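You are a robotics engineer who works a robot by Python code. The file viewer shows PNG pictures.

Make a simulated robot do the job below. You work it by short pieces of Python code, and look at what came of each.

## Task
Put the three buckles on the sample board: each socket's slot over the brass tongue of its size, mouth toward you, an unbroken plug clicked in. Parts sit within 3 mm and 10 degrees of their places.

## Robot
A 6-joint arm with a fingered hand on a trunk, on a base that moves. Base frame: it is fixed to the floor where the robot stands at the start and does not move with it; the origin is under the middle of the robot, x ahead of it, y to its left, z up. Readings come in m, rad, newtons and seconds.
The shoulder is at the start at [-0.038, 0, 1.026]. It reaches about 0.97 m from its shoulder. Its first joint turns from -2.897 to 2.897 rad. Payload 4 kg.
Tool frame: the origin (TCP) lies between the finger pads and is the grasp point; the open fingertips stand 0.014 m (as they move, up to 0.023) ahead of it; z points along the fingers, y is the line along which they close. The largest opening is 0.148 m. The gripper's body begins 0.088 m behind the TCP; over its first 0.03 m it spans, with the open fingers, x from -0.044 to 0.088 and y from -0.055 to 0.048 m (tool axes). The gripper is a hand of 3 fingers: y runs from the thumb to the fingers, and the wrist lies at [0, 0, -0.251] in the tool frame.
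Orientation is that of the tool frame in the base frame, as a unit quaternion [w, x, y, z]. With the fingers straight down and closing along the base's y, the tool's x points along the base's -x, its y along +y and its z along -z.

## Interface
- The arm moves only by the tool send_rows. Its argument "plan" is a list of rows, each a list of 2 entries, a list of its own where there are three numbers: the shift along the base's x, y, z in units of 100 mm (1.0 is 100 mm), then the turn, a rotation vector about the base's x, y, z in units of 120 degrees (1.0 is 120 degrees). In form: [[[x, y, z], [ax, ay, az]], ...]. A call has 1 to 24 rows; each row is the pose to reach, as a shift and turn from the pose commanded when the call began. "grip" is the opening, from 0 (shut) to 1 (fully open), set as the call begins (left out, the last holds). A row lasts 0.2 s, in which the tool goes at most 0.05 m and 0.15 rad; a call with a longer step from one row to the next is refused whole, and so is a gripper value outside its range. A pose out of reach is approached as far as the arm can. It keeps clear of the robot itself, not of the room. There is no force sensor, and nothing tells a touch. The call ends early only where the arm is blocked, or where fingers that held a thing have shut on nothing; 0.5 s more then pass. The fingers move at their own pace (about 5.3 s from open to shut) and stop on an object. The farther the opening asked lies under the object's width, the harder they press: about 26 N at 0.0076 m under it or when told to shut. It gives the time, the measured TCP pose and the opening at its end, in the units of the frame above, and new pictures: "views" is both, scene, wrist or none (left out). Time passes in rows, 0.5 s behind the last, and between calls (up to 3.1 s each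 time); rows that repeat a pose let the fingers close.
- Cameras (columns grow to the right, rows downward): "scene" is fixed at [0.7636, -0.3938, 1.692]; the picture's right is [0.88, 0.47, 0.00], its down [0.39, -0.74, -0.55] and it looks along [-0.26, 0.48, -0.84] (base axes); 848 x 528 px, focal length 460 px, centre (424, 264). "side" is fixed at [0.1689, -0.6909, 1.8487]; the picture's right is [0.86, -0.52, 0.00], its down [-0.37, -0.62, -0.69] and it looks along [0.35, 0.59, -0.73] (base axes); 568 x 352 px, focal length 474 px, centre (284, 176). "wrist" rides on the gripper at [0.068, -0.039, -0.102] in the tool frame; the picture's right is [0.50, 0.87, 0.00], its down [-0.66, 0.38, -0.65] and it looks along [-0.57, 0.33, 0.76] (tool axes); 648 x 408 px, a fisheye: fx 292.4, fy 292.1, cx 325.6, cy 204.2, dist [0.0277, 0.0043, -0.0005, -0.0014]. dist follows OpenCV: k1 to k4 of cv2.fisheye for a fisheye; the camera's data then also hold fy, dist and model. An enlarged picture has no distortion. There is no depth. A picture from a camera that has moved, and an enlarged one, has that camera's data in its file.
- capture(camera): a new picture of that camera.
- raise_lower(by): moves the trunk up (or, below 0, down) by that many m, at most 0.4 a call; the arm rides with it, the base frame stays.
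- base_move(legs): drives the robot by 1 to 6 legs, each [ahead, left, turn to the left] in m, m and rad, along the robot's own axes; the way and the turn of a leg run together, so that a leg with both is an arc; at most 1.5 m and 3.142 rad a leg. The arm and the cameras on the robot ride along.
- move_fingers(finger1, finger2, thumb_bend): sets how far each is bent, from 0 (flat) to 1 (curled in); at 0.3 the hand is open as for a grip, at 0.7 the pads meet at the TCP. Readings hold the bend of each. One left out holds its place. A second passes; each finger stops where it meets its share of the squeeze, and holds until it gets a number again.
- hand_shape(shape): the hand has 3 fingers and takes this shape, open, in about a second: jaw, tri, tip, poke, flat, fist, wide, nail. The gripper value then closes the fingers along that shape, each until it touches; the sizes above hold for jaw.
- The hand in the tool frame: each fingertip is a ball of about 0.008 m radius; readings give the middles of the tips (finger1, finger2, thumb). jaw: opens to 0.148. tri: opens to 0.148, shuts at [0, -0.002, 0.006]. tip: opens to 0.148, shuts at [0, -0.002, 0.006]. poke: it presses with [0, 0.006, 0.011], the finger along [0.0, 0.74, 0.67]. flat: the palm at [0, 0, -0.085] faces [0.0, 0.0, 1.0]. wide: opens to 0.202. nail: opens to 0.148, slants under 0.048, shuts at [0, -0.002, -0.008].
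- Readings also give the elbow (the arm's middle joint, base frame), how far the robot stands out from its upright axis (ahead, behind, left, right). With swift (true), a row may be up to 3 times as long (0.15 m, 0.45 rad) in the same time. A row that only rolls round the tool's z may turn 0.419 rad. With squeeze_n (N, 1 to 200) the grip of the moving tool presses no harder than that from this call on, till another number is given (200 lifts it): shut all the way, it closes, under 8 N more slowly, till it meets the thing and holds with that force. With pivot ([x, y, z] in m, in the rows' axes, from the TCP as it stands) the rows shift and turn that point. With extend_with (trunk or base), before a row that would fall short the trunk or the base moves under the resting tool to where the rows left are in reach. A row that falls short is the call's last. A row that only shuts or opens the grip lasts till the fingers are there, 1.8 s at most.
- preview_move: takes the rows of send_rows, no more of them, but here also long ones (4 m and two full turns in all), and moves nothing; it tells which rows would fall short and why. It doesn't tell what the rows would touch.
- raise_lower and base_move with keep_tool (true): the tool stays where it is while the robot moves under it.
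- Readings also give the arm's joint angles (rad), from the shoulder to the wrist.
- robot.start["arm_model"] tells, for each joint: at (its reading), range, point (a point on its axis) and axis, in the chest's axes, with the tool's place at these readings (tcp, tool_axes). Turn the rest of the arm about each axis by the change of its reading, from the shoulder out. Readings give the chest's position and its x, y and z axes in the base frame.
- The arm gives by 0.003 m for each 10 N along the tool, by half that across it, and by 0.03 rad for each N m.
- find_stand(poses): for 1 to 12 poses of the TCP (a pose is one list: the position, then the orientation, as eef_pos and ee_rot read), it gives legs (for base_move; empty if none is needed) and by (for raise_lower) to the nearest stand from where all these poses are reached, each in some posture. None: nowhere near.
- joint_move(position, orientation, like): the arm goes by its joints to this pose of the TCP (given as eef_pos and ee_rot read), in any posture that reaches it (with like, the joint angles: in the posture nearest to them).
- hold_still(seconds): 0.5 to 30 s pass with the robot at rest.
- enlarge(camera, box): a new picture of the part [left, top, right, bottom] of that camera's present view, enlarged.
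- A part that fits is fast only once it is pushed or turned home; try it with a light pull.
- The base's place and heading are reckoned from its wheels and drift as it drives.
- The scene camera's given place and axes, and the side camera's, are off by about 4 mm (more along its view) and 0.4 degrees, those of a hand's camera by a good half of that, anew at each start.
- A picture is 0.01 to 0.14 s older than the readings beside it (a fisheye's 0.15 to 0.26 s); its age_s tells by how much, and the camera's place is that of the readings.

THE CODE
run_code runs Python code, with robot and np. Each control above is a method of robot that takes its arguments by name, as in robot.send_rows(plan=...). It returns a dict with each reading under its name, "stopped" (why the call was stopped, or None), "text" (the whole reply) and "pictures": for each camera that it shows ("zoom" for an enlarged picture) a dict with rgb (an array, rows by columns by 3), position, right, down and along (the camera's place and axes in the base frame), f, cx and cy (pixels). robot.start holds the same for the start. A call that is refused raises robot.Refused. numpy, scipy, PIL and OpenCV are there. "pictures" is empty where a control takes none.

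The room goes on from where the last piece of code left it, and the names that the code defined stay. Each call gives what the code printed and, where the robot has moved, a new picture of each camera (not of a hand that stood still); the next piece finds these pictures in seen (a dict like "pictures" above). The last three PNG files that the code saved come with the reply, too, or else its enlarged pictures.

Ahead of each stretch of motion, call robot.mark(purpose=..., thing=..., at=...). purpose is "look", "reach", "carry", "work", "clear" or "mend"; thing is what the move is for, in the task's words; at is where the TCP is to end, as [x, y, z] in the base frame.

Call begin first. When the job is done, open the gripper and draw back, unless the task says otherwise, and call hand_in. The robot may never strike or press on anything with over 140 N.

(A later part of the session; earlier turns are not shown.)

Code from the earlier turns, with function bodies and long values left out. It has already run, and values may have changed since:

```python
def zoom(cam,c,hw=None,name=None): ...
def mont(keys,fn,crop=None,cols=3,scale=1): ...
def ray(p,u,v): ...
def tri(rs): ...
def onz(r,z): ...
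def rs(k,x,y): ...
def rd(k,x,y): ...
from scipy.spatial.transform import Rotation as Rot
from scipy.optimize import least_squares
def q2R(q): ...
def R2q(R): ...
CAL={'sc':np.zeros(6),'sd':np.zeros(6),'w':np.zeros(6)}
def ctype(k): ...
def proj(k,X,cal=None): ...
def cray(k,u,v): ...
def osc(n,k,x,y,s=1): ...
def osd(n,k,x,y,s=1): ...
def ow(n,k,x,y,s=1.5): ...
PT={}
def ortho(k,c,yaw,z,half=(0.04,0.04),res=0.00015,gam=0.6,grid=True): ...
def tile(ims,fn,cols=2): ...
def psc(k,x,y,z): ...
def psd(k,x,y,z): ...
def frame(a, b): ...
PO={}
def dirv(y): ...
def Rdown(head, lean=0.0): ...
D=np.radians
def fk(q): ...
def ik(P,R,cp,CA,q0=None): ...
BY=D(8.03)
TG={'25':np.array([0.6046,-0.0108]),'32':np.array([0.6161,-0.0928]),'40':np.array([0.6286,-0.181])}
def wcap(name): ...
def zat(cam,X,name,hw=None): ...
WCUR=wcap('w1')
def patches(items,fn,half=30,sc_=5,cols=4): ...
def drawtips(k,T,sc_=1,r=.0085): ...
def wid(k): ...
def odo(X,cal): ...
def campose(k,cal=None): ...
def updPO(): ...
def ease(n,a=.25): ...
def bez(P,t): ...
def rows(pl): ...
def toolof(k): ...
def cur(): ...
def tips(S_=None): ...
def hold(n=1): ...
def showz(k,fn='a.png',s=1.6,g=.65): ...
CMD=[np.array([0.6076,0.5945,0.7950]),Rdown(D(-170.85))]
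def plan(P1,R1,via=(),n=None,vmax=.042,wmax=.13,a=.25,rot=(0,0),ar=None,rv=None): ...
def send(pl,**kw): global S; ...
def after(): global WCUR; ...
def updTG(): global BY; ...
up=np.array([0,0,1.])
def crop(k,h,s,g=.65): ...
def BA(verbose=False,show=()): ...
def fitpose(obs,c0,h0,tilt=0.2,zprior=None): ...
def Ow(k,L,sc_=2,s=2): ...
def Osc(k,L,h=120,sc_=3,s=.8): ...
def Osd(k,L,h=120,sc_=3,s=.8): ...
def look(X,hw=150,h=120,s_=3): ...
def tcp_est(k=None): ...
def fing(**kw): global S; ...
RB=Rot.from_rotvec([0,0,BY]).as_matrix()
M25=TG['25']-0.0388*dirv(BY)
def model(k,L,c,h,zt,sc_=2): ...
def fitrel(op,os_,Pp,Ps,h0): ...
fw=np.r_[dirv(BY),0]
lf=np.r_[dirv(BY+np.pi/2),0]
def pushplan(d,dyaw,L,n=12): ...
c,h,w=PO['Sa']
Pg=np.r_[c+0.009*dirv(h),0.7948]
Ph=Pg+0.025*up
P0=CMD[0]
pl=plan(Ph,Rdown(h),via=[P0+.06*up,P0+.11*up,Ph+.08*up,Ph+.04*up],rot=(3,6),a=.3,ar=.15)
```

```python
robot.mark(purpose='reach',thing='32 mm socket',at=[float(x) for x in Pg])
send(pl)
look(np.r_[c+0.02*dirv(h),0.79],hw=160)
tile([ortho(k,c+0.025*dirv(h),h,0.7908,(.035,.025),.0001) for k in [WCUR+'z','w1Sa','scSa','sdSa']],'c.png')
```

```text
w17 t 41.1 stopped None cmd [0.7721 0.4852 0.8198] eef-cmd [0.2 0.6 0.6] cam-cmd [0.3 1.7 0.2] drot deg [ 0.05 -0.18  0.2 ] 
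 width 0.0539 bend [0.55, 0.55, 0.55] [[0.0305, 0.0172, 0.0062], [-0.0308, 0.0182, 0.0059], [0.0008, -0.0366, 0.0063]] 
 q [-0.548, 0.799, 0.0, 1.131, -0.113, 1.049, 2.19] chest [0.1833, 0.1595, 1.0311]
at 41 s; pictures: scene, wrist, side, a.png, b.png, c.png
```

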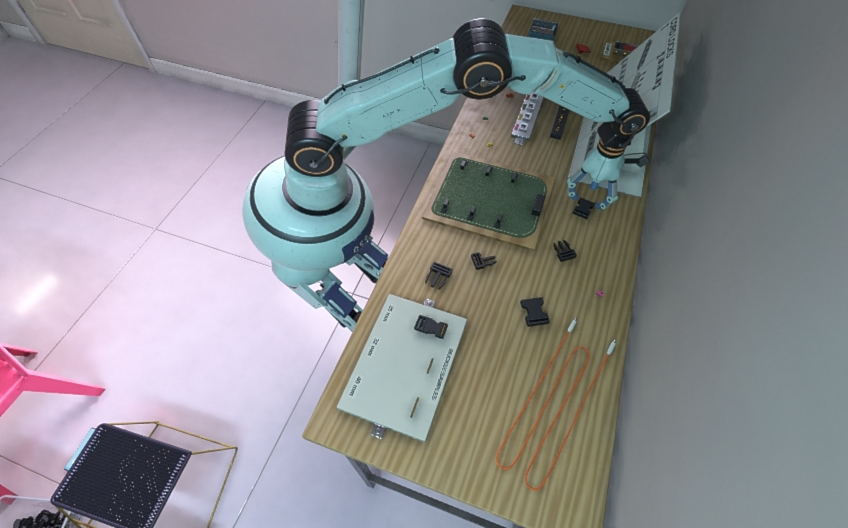

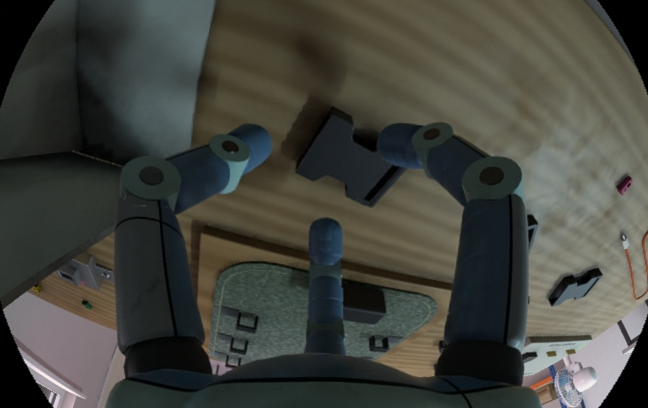

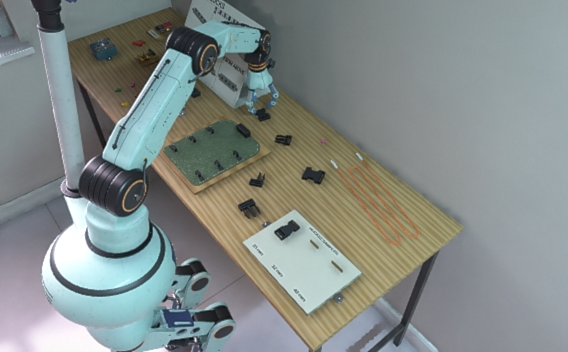

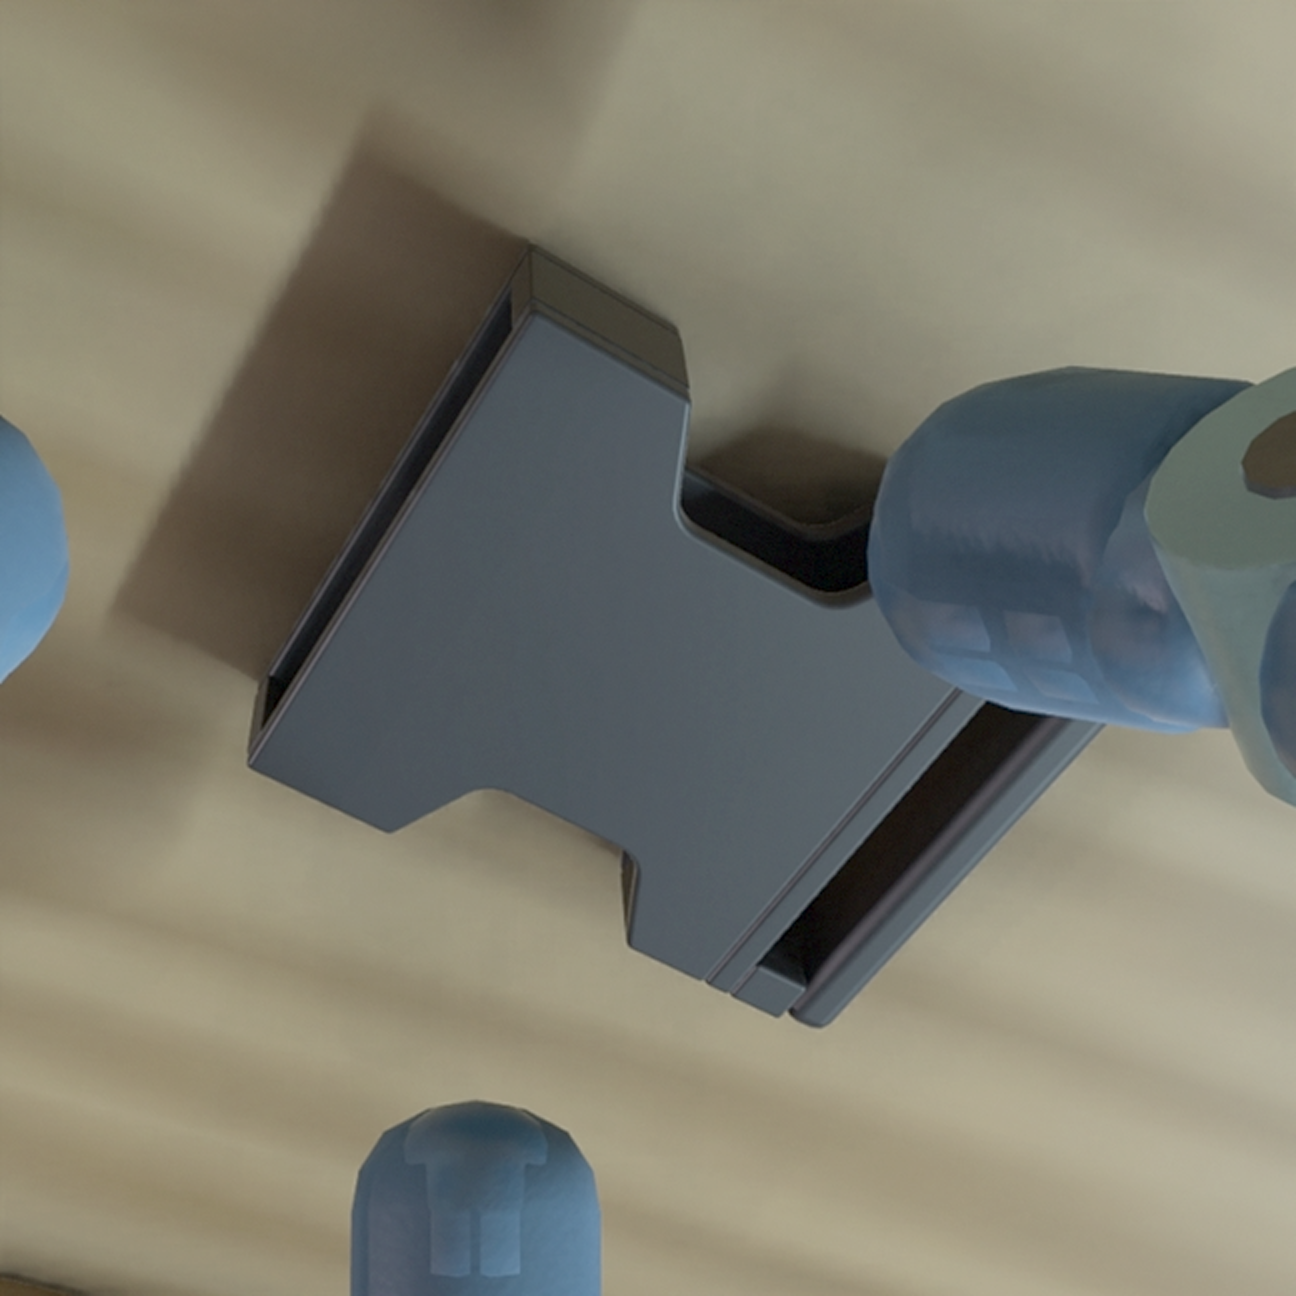

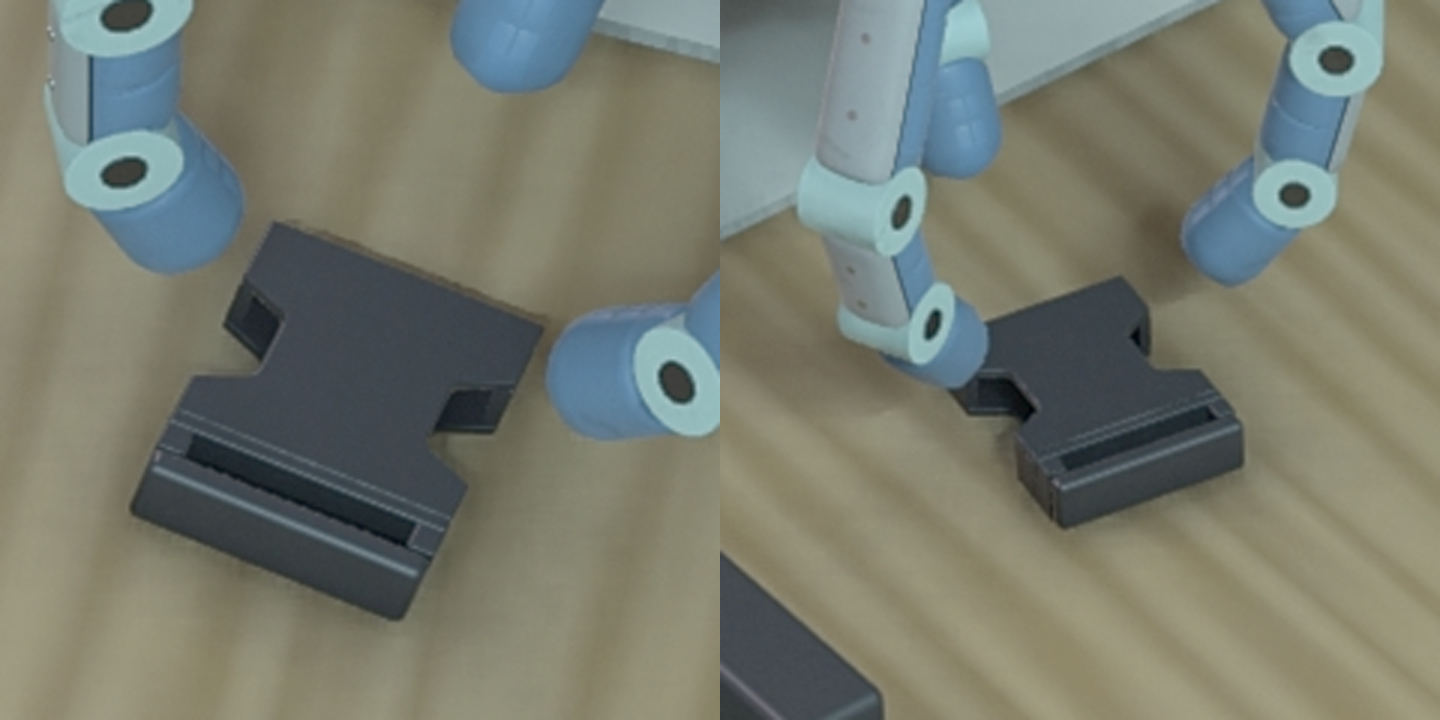

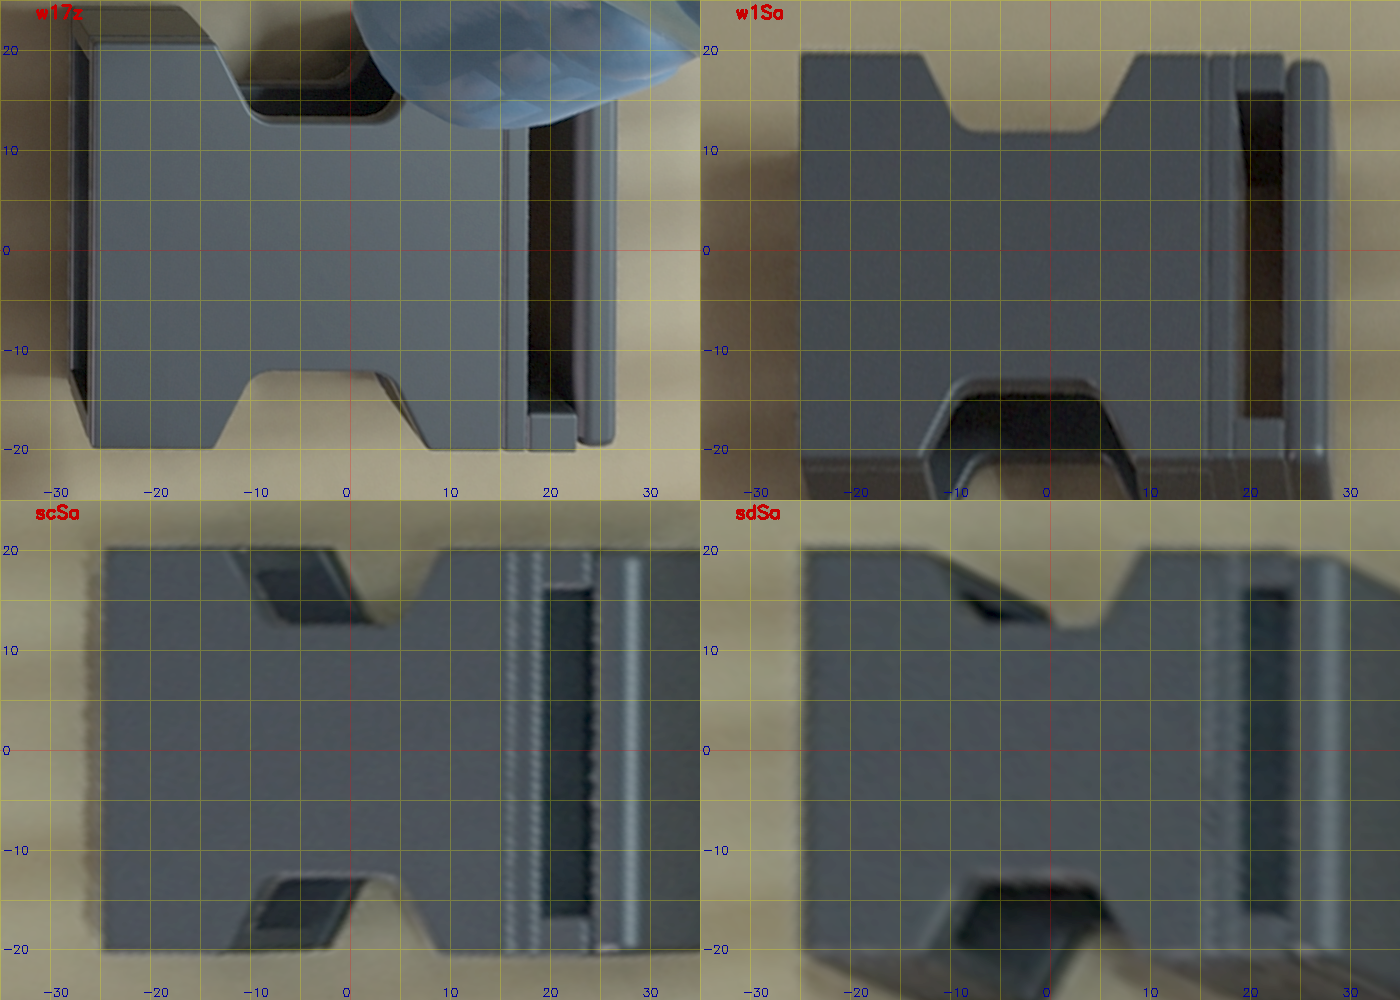

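```python
Pg=np.r_[c+0.0098*dirv(h),0.7948]
send(plan(Pg,Rdown(h-D(.3)),n=5,a=.4))
send(hold(1),grip=0,squeeze_n=15)
look(np.r_[c+0.022*dirv(h),0.79],hw=170)
```

```text
w18 t 42.4 stopped None cmd [0.772  0.4844 0.7948] eef-cmd [0.5 0.1 0.6] cam-cmd [ 0.2 -0.4  0.9] drot deg [ 0.01 -0.12  0.07] 
 width 0.0539 bend [0.55, 0.55, 0.55] [[0.0305, 0.0172, 0.0062], [-0.0304, 0.018, 0.0058], [0.0008, -0.0366, 0.0063]] 
 q [-0.543, 0.831, 0.0, 1.143, -0.115, 1.005, 2.201] chest [0.1833, 0.1594, 1.0311]
w19 t 44.5 stopped None cmd [0.772  0.4844 0.7948] eef-cmd [0.3 0.1 0.1] cam-cmd [-0.  -0.3  0.3] drot deg [ 0.02 -0.11  0.1 ] 
 width 0.0219 bend [0.65, 0.64, 0.65] [[0.0166, 0.0085, 0.0052], [-0.0169, 0.009, 0.0043], [-0.0003, -0.0142, 0.005]] 
 q [-0.543, 0.831, 0.0, 1.145, -0.115, 1.004, 2.199] chest [0.1833, 0.1595, 1.0311]
at 45 s; pictures: scene, wrist, side, a.png, b.png
```

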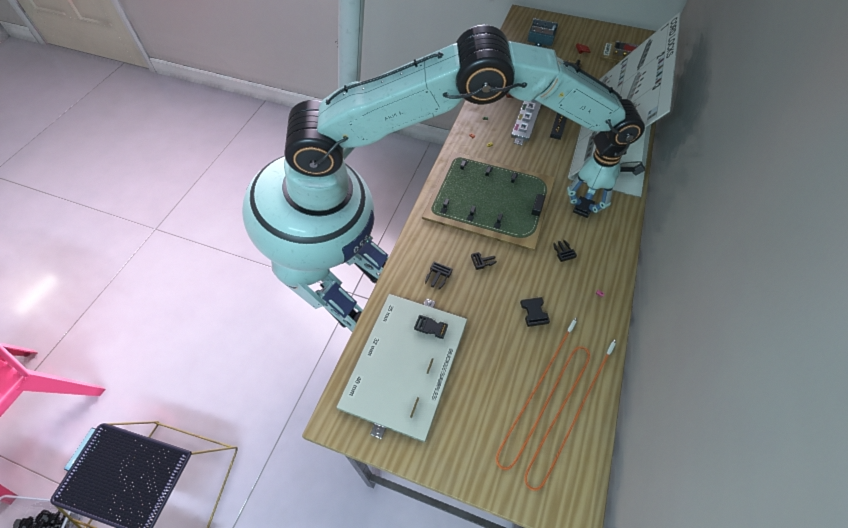

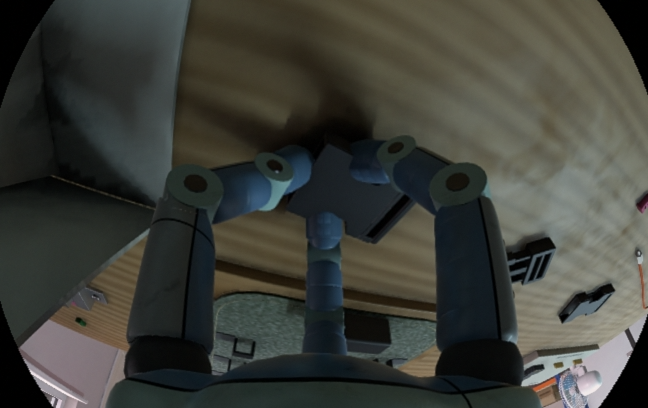

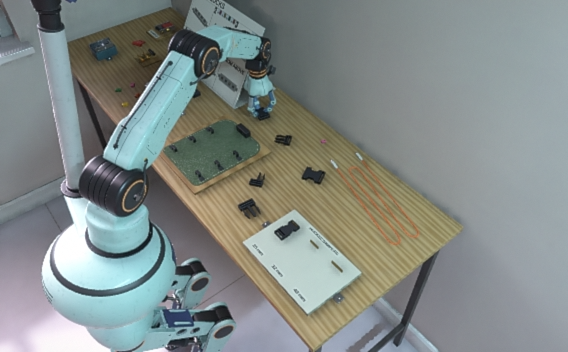

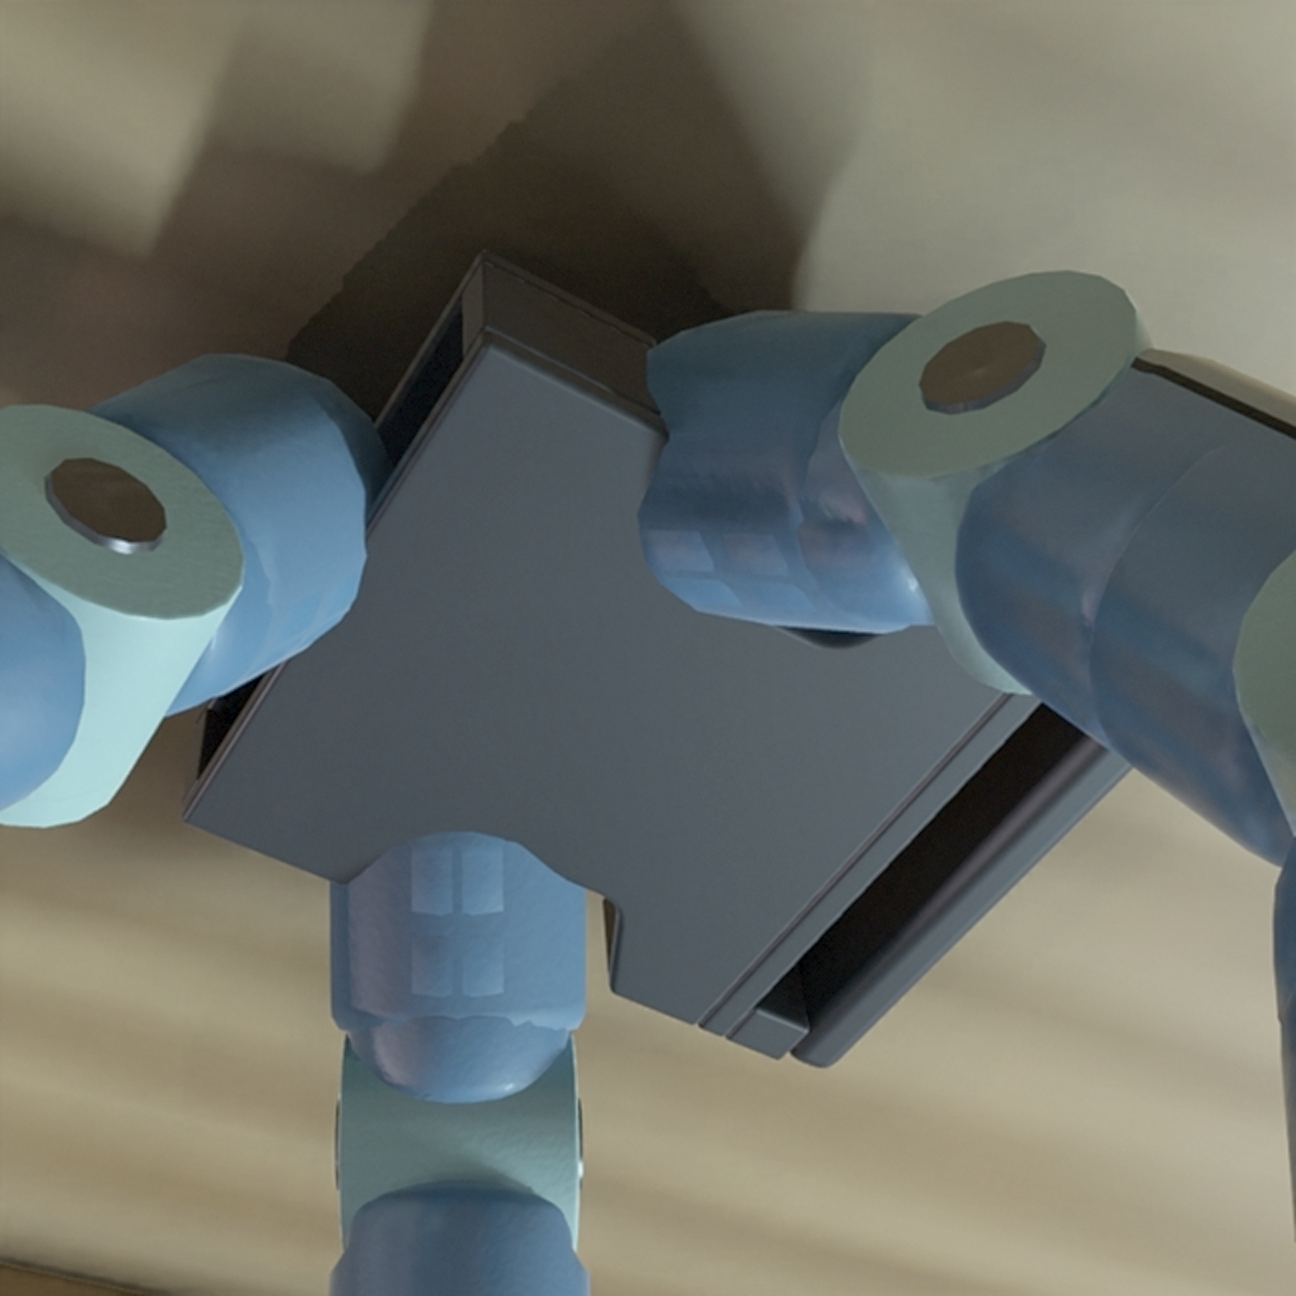

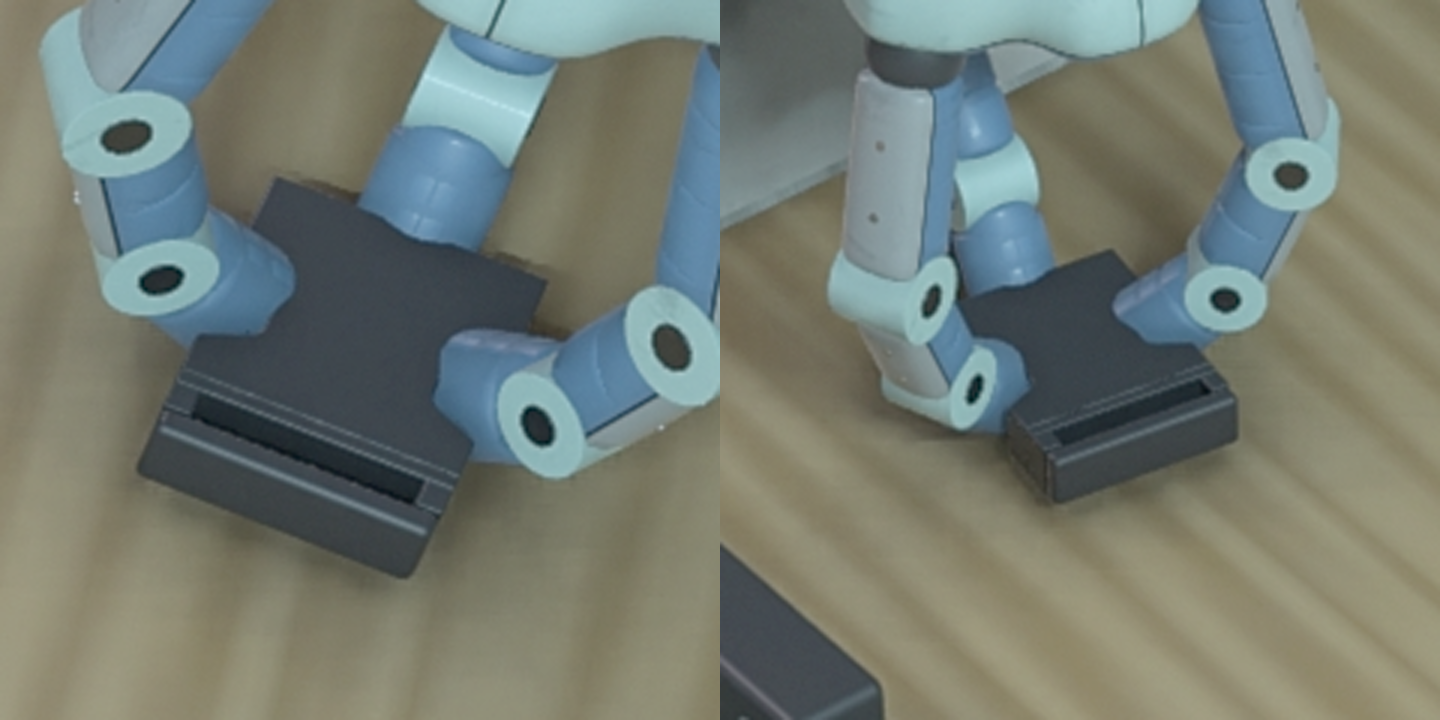

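```python
OFF=np.array([0.0002,0.0007])
P1=np.r_[TG['32']-0.0377*dirv(BY)-OFF,0.823];P0=CMD[0]
pl=plan(P1,Rdown(BY),via=[P0+.06*up,P0+.11*up,P1+.08*up,P1+.04*up],n=24,ar=.15,rot=(6,2),a=.28)
print(np.round([np.r_[P0+d,r[2]] for d,r in pl],3))
robot.mark(purpose='carry',thing='32 mm socket',at=[float(P1[0]),float(P1[1]),0.808])
send(pl)
look(CMD[0]+np.r_[0.017*dirv(BY),-0.002],hw=170)
```

```text
[[ 0.772  0.484  0.798  0.   ]
 [ 0.772  0.484  0.806  0.   ]
 [ 0.771  0.481  0.82   0.   ]
 [ 0.767  0.469  0.836  0.   ]
 [ 0.76   0.448  0.849  0.   ]
 [ 0.75   0.419  0.86   0.   ]
 [ 0.739  0.384  0.868  0.027]
 [ 0.727  0.347  0.874  0.106]
 [ 0.715  0.31   0.878  0.234]
 [ 0.703  0.273  0.881  0.362]
 [ 0.69   0.236  0.883  0.489]
 [ 0.678  0.199  0.884  0.617]
 [ 0.666  0.162  0.884  0.744]
 [ 0.654  0.125  0.884  0.872]
 [ 0.642  0.088  0.882  1.   ]
 [ 0.63   0.051  0.88   1.127]
 [ 0.617  0.014  0.876  1.255]
 [ 0.606 -0.021  0.871  1.383]
 [ 0.596 -0.051  0.865  1.51 ]
 [ 0.588 -0.074  0.857  1.638]
 [ 0.583 -0.091  0.846  1.718]
 [ 0.58  -0.098  0.835  1.744]
 [ 0.58  -0.099  0.826  1.744]
 [ 0.58  -0.1    0.823  1.744]]
w20 t 49.7 stopped None cmd [ 0.5799 -0.0995  0.823 ] eef-cmd [-0.5  0.2  0.5] cam-cmd [-1.   0.1  0.3] drot deg [-0.04  0.44  0.15] 
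 width 0.0213 bend [0.65, 0.64, 0.66] [[0.0166, 0.0085, 0.0052], [-0.0174, 0.0105, 0.0048], [-0.0003, -0.0142, 0.005]] 
 q [0.627, 0.367, 0.0, 1.998, 0.178, 0.637, -0.902] chest [0.1834, 0.1594, 1.0311]
at 50 s; pictures: scene, wrist, side, a.png, b.png
```

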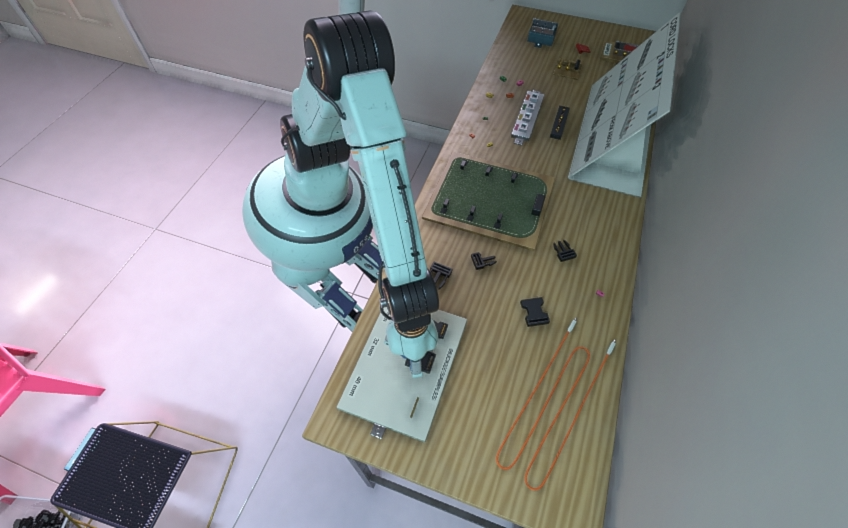

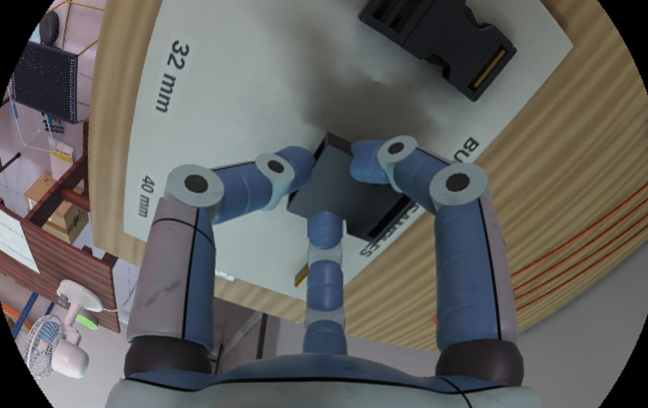

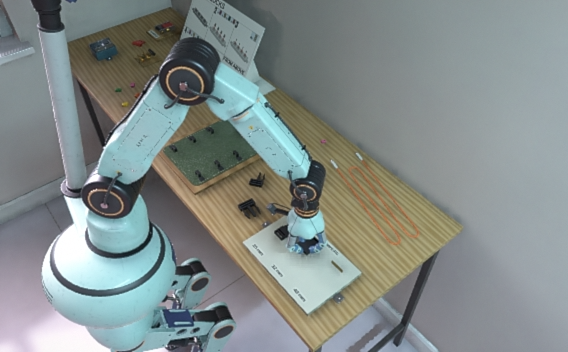

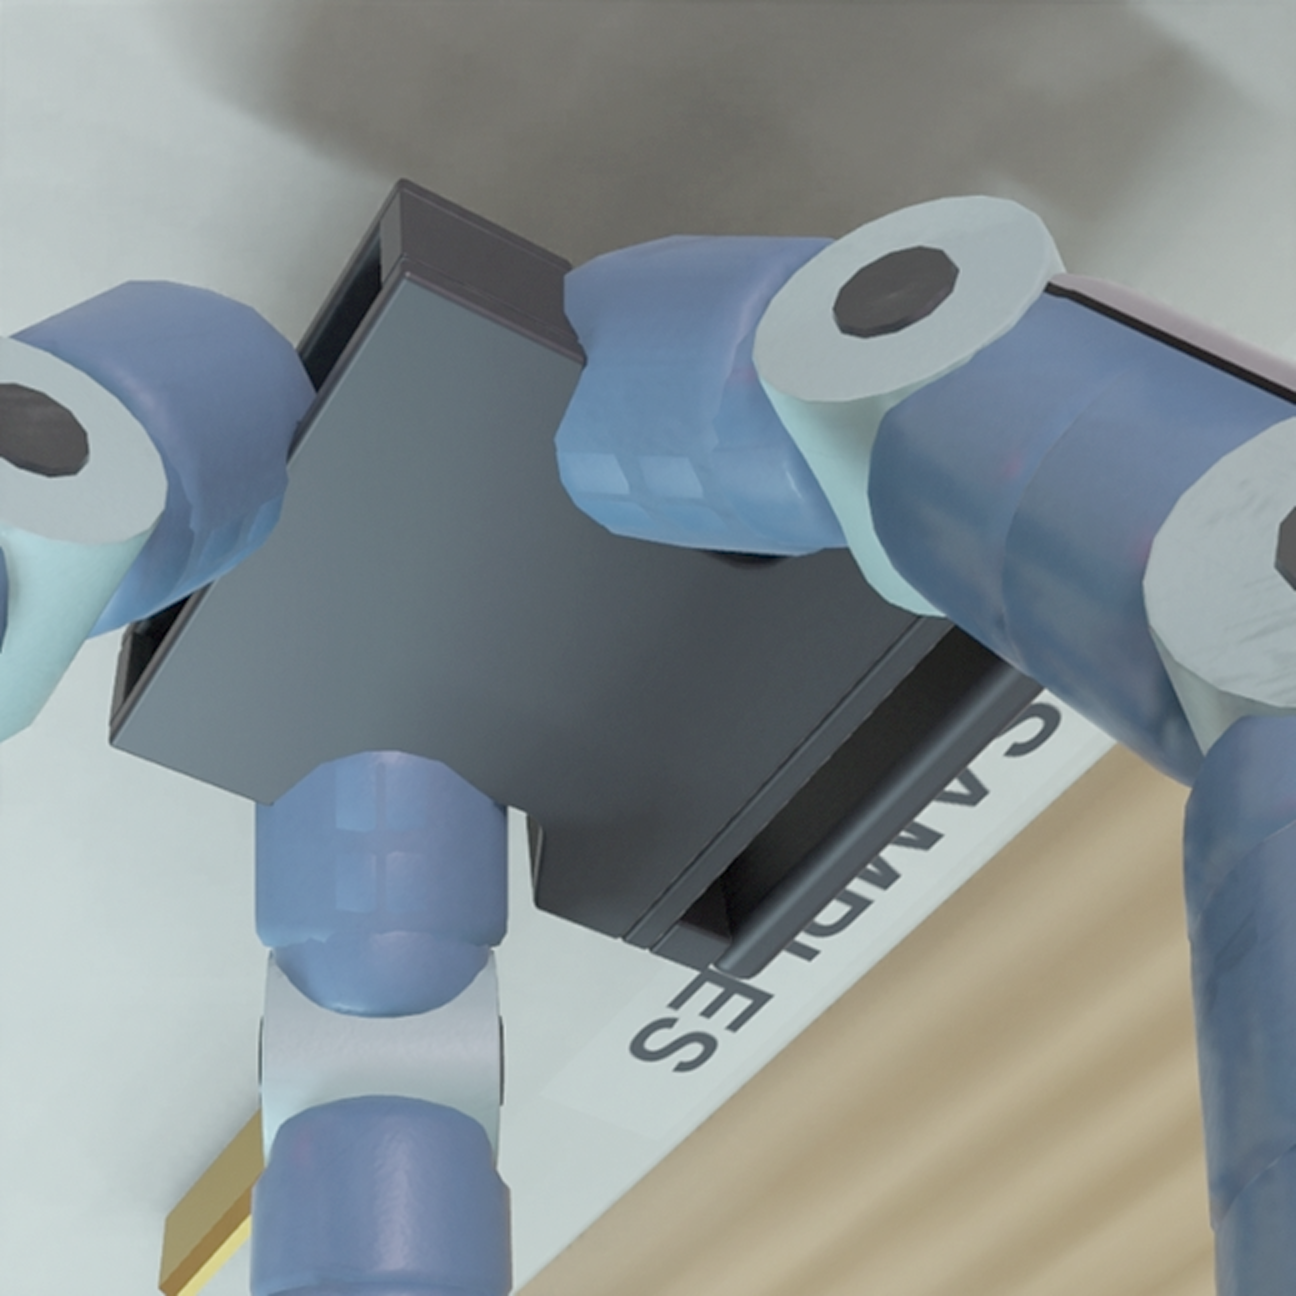

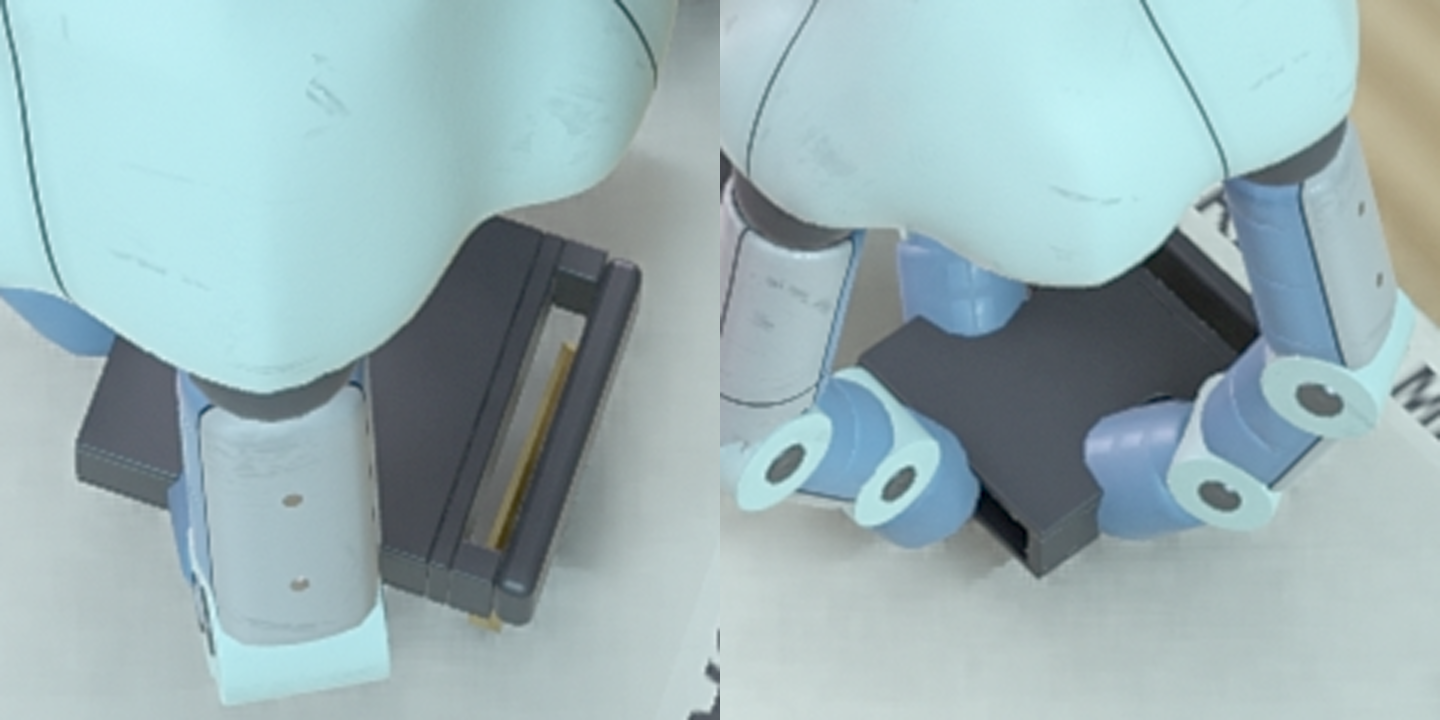

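```python
def fitpose2(obs,c0,h0):
    k=WCUR
    def f(x):
        cal=dict(CAL);cal[k]=x[6:12]
        R=Rot.from_euler('ZYX',x[3:6]).as_matrix()
        r=[(proj(k_,x[:3]+R@(np.array(m)/1e3),cal)-[u,v])/s for m,k_,u,v,s in obs]
        return np.r_[np.concatenate(r),x[6:9]/.0008,x[9:]/.003]
    s_=least_squares(f,np.r_[c0,h0,0,0,np.zeros(6)],x_scale=1e-3);x=s_.x
    print('pose',x[:3],'yaw,pitch,roll',np.degrees(x[3:6]),'w',x[6:],'sd',np.sqrt(np.diag(np.linalg.inv(s_.jac.T@s_.jac)))[:6],'\n res',np.round(s_.fun,1))
    return x[:3],Rot.from_euler('ZYX',x[3:6]).as_matrix()
obs=Ow('w20z',[((0,20.2,0),(405,272)),((0,-20.2,0),(111,743)),((12.1,-20.2,0),(272,805)),((33.6,-20.2,0),(538,907)),((41.1,-20.2,0),(621,938)),((43.5,-20.2,0),(651,949)),((48.5,-16.3,0),(731,941)),((0,20.2,-10.9),(401,178))])
obs+=Osc('scH20',[((0,-20.2,0),(77,442)),((0,-20.2,-10.9),(76,480)),((43.6,16.3,0),(556,272)),((48.5,16.3,0),(596,285)),((43.6,-16.3,0),(460,543)),((48.5,-16.3,0),(499,555)),((33.6,20.2,0),(497,215))])
obs+=Osd('sdH20',[((0,20.2,0),(859,358)),((0,-20.2,0),(1041,534)),((0,-20.2,-10.9),(1039,577)),((12.1,20.2,0),(919,316))])
Po,Ro=fitpose2(obs,CMD[0]-[.008,0,0],BY)
for z in [0,-.011]: print('slot rel tongue top',RB.T@(Po+Ro@[.04605,0,z]-np.r_[TG['32'],PT['Tn32'][2]])*1e3)
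```

```text
pose [ 0.5716 -0.1013  0.8229] yaw,pitch,roll [ 8.4397  1.2131 -0.5829] w [ 0.0015  0.0006 -0.0011  0.0024 -0.0013 -0.0017] sd [0.0001 0.0002 0.0003 0.0028 0.0069 0.0086] 
 res [ 1.  -0.3  0.3 -0.4 -0.1 -0.4 -0.9 -0.4 -0.2  0.2 -1.   0.1  0.4 -0.4
  0.8  1.2 -0.4  0.2  0.5 -0.6  0.4  0.9  1.   1.3  0.7 -1.8  2.1 -0.7
 -5.6 -0.1  0.1 -0.2  0.3 -0.2 -0.1  0.3  1.  -0.3  1.8  0.7 -1.4  0.8
 -0.4 -0.6]
slot rel tongue top [-0.4294 -0.7526 17.5032]
slot rel tongue top [-0.6608 -0.8677  6.5062]
at 50 s; pictures: none, as the robot has not moved
```

```python
d=0.0006*fw+0.0013*lf;P0=CMD[0];P1=P0+d;P1[2]=0.8080
send(plan(P1,Rdown(BY-D(.6)),via=[P0+d-.001*up,P0+d-.002*up],n=7,a=.4,rot=(0,4)))
look(CMD[0]+np.r_[0.017*dirv(BY),-0.002],hw=170)
```

```text
w21 t 51.4 stopped None cmd [ 0.5803 -0.0981  0.808 ] eef-cmd [ 0.9 -0.1 -0.4] cam-cmd [0.9 0.5 0.7] drot deg [ 0.17 -0.19  0.27] 
 width 0.0213 bend [0.65, 0.64, 0.66] [[0.0166, 0.0085, 0.0052], [-0.0174, 0.0105, 0.0048], [-0.0003, -0.0142, 0.005]] 
 q [0.623, 0.393, 0.0, 2.011, 0.201, 0.595, -0.915] chest [0.1833, 0.1595, 1.0311]
at 51 s; pictures: scene, wrist, side, a.png, b.png
```

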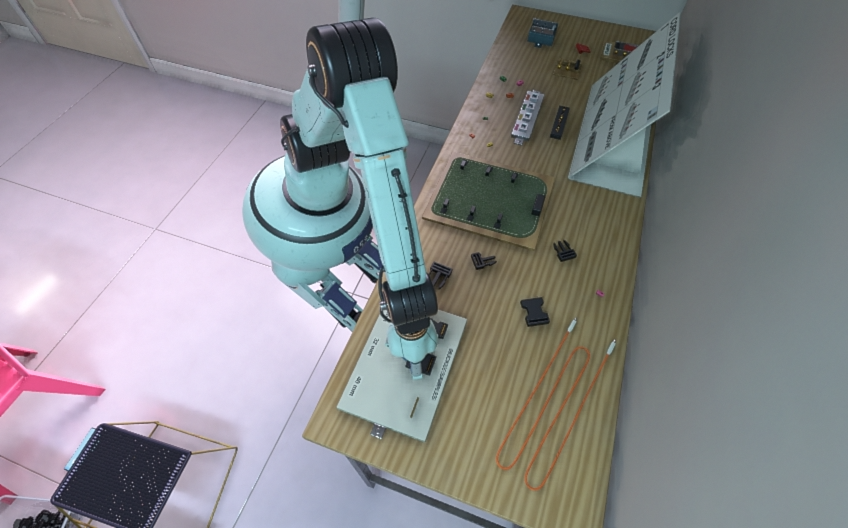

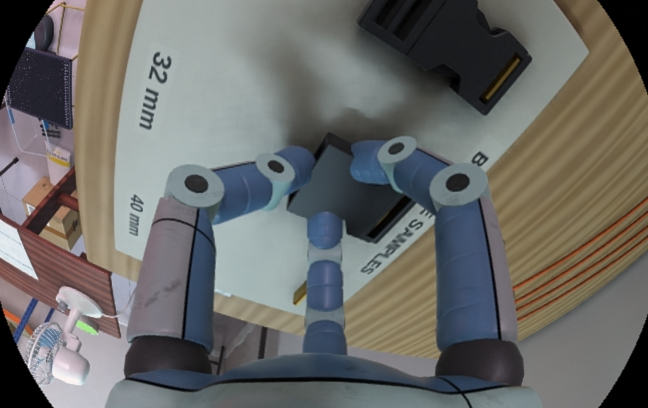

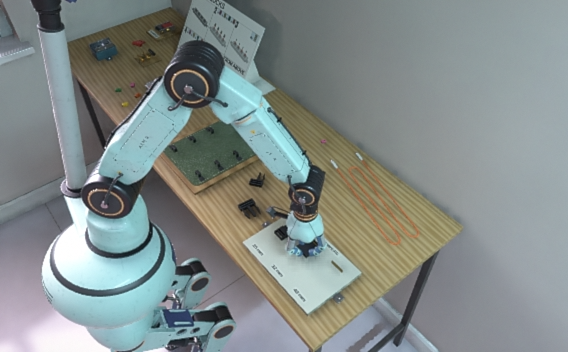

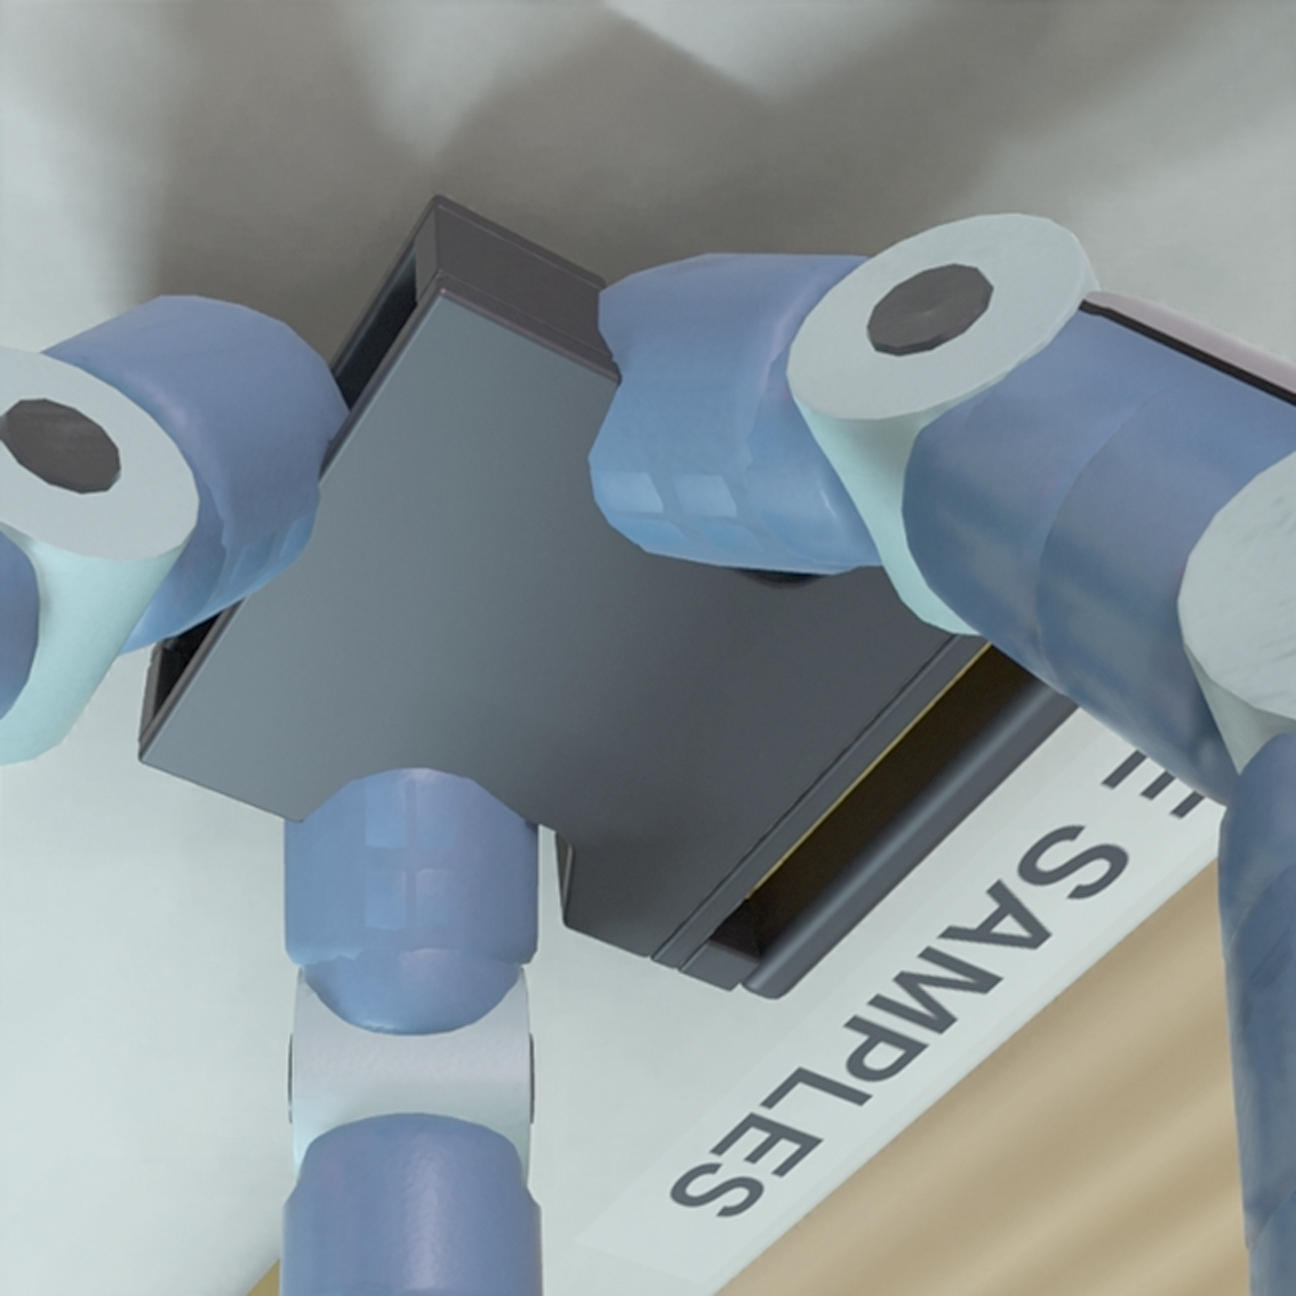

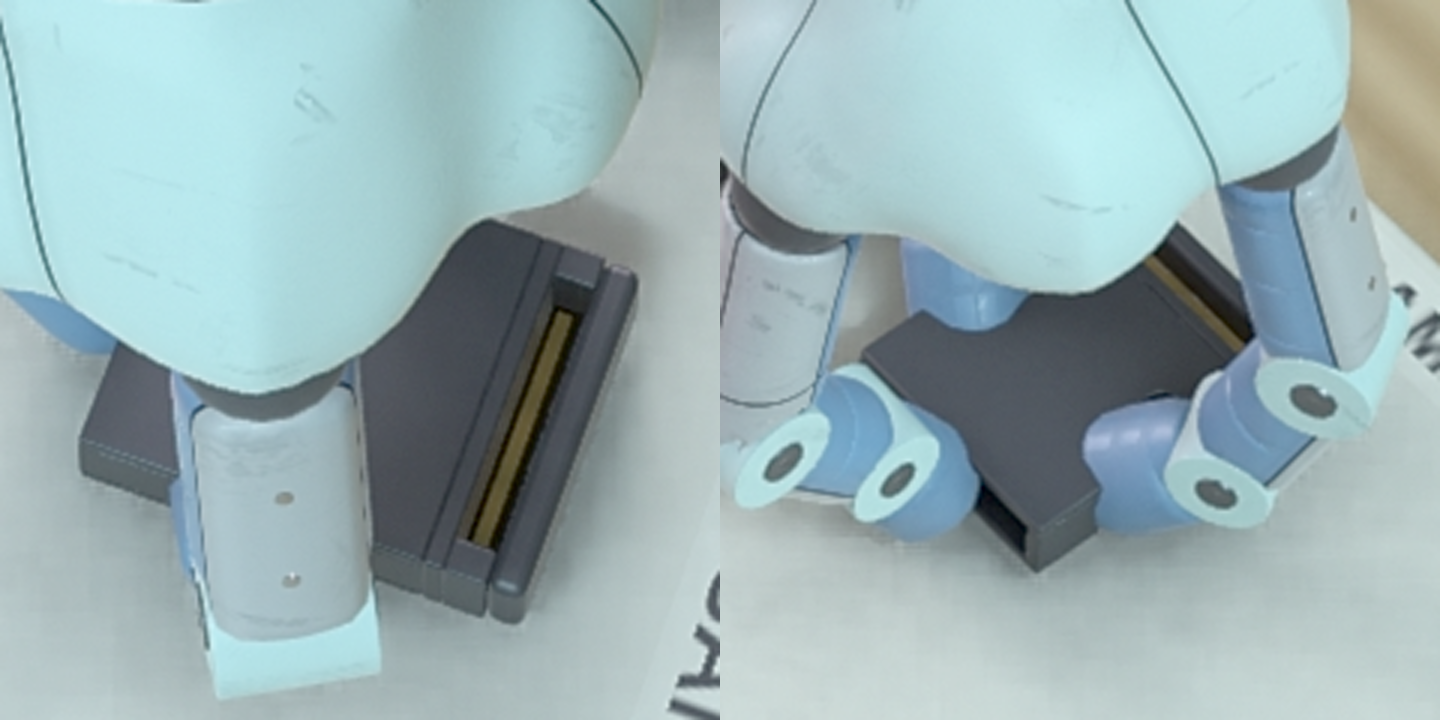

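```python
zt=0.7908;updPO();c,h,w=PO['Pa'];print(c,np.degrees(h),w)
robot.mark(purpose='clear',thing='32 mm socket',at=[float(x) for x in CMD[0]])
send(hold(1),grip=0.39,squeeze_n=26)
Pg=np.r_[c-0.0254*dirv(h)-OFF,0.7958];Ph=Pg+0.025*up;P0=CMD[0]
pl=plan(Ph,Rdown(h),via=[P0+.06*up,P0+.11*up,Ph+.07*up,Ph+.03*up],rot=(3,1),a=.3,ar=.15,n=23)
print(np.round([np.r_[P0+d,r[2]] for d,r in pl],3));print(robot.preview_move(plan=rows(pl))['text'])
robot.mark(purpose='reach',thing='32 mm plug',at=[float(x) for x in Pg])
send(pl)
look(np.r_[c+.003*dirv(h),0.79],hw=160)
zat('scene',np.r_[TG['32']-.02*dirv(BY),.80],'scK32');zat('side',np.r_[TG['32']-.02*dirv(BY),.80],'sdK32')
tile([ortho(k,c+0.005*dirv(h),h,zt,(.035,.025),.0001) for k in [WCUR+'z','scPa']]+[ortho(k,TG['32']-.02*dirv(BY),BY,0.8047,(.035,.025),.0001) for k in ['scK32','sdK32']],'c.png')
```

```text
[0.7719 0.3142] -225.14819322965215 0.041132937754257526
w22 t 52.6 stopped None cmd [ 0.5803 -0.0981  0.808 ] eef-cmd [ 0.9  0.  -0.1] cam-cmd [1.  0.5 1. ] drot deg [ 0.16 -0.21  0.28] 
 width 0.0619 bend [0.53, 0.53, 0.54] [[0.0339, 0.0201, 0.0054], [-0.0347, 0.02, 0.0043], [-0.0002, -0.0367, 0.0052]] 
 q [0.623, 0.393, 0.0, 2.011, 0.202, 0.595, -0.915] chest [0.1833, 0.1595, 1.0311]
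[[ 0.58  -0.098  0.81   0.   ]
 [ 0.58  -0.098  0.817  0.   ]
 [ 0.581 -0.097  0.828  0.   ]
 [ 0.584 -0.092  0.843  0.024]
 [ 0.591 -0.079  0.857  0.097]
 [ 0.601 -0.059  0.868  0.218]
 [ 0.615 -0.034  0.876  0.356]
 [ 0.629 -0.006  0.881  0.494]
 [ 0.644  0.022  0.884  0.632]
 [ 0.659  0.049  0.885  0.77 ]
 [ 0.674  0.077  0.885  0.908]
 [ 0.688  0.105  0.884  1.046]
 [ 0.703  0.133  0.883  1.184]
 [ 0.718  0.16   0.88   1.322]
 [ 0.732  0.188  0.876  1.46 ]
 [ 0.747  0.215  0.871  1.598]
 [ 0.761  0.241  0.865  1.736]
 [ 0.772  0.262  0.858  1.874]
 [ 0.781  0.279  0.849  2.012]
 [ 0.787  0.29   0.84   2.134]
 [ 0.789  0.295  0.83   2.206]
 [ 0.79   0.295  0.823  2.23 ]
 [ 0.79   0.295  0.821  2.23 ]]
every row is in reach
fingertips at the last pose, as now bent (base frame): [[0.752, 0.285, 0.815], [0.8, 0.334, 0.816], [0.816, 0.269, 0.816]]
w23 t 57.5 stopped None cmd [0.7896 0.2955 0.8208] eef-cmd [0.3 0.2 0. ] cam-cmd [-0.1  0.  -0.7] drot deg [-0.18  0.12  0.24] 
 width 0.059 bend [0.54, 0.54, 0.54] [[0.0332, 0.0177, 0.0065], [-0.0322, 0.0188, 0.0061], [-0.0002, -0.0367, 0.0052]] 
 q [-0.246, 0.635, 0.0, 1.419, -0.061, 0.911, -2.08] chest [0.1833, 0.1595, 1.0311]
at 58 s; pictures: scene, wrist, side, a.png, b.png, c.png
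```

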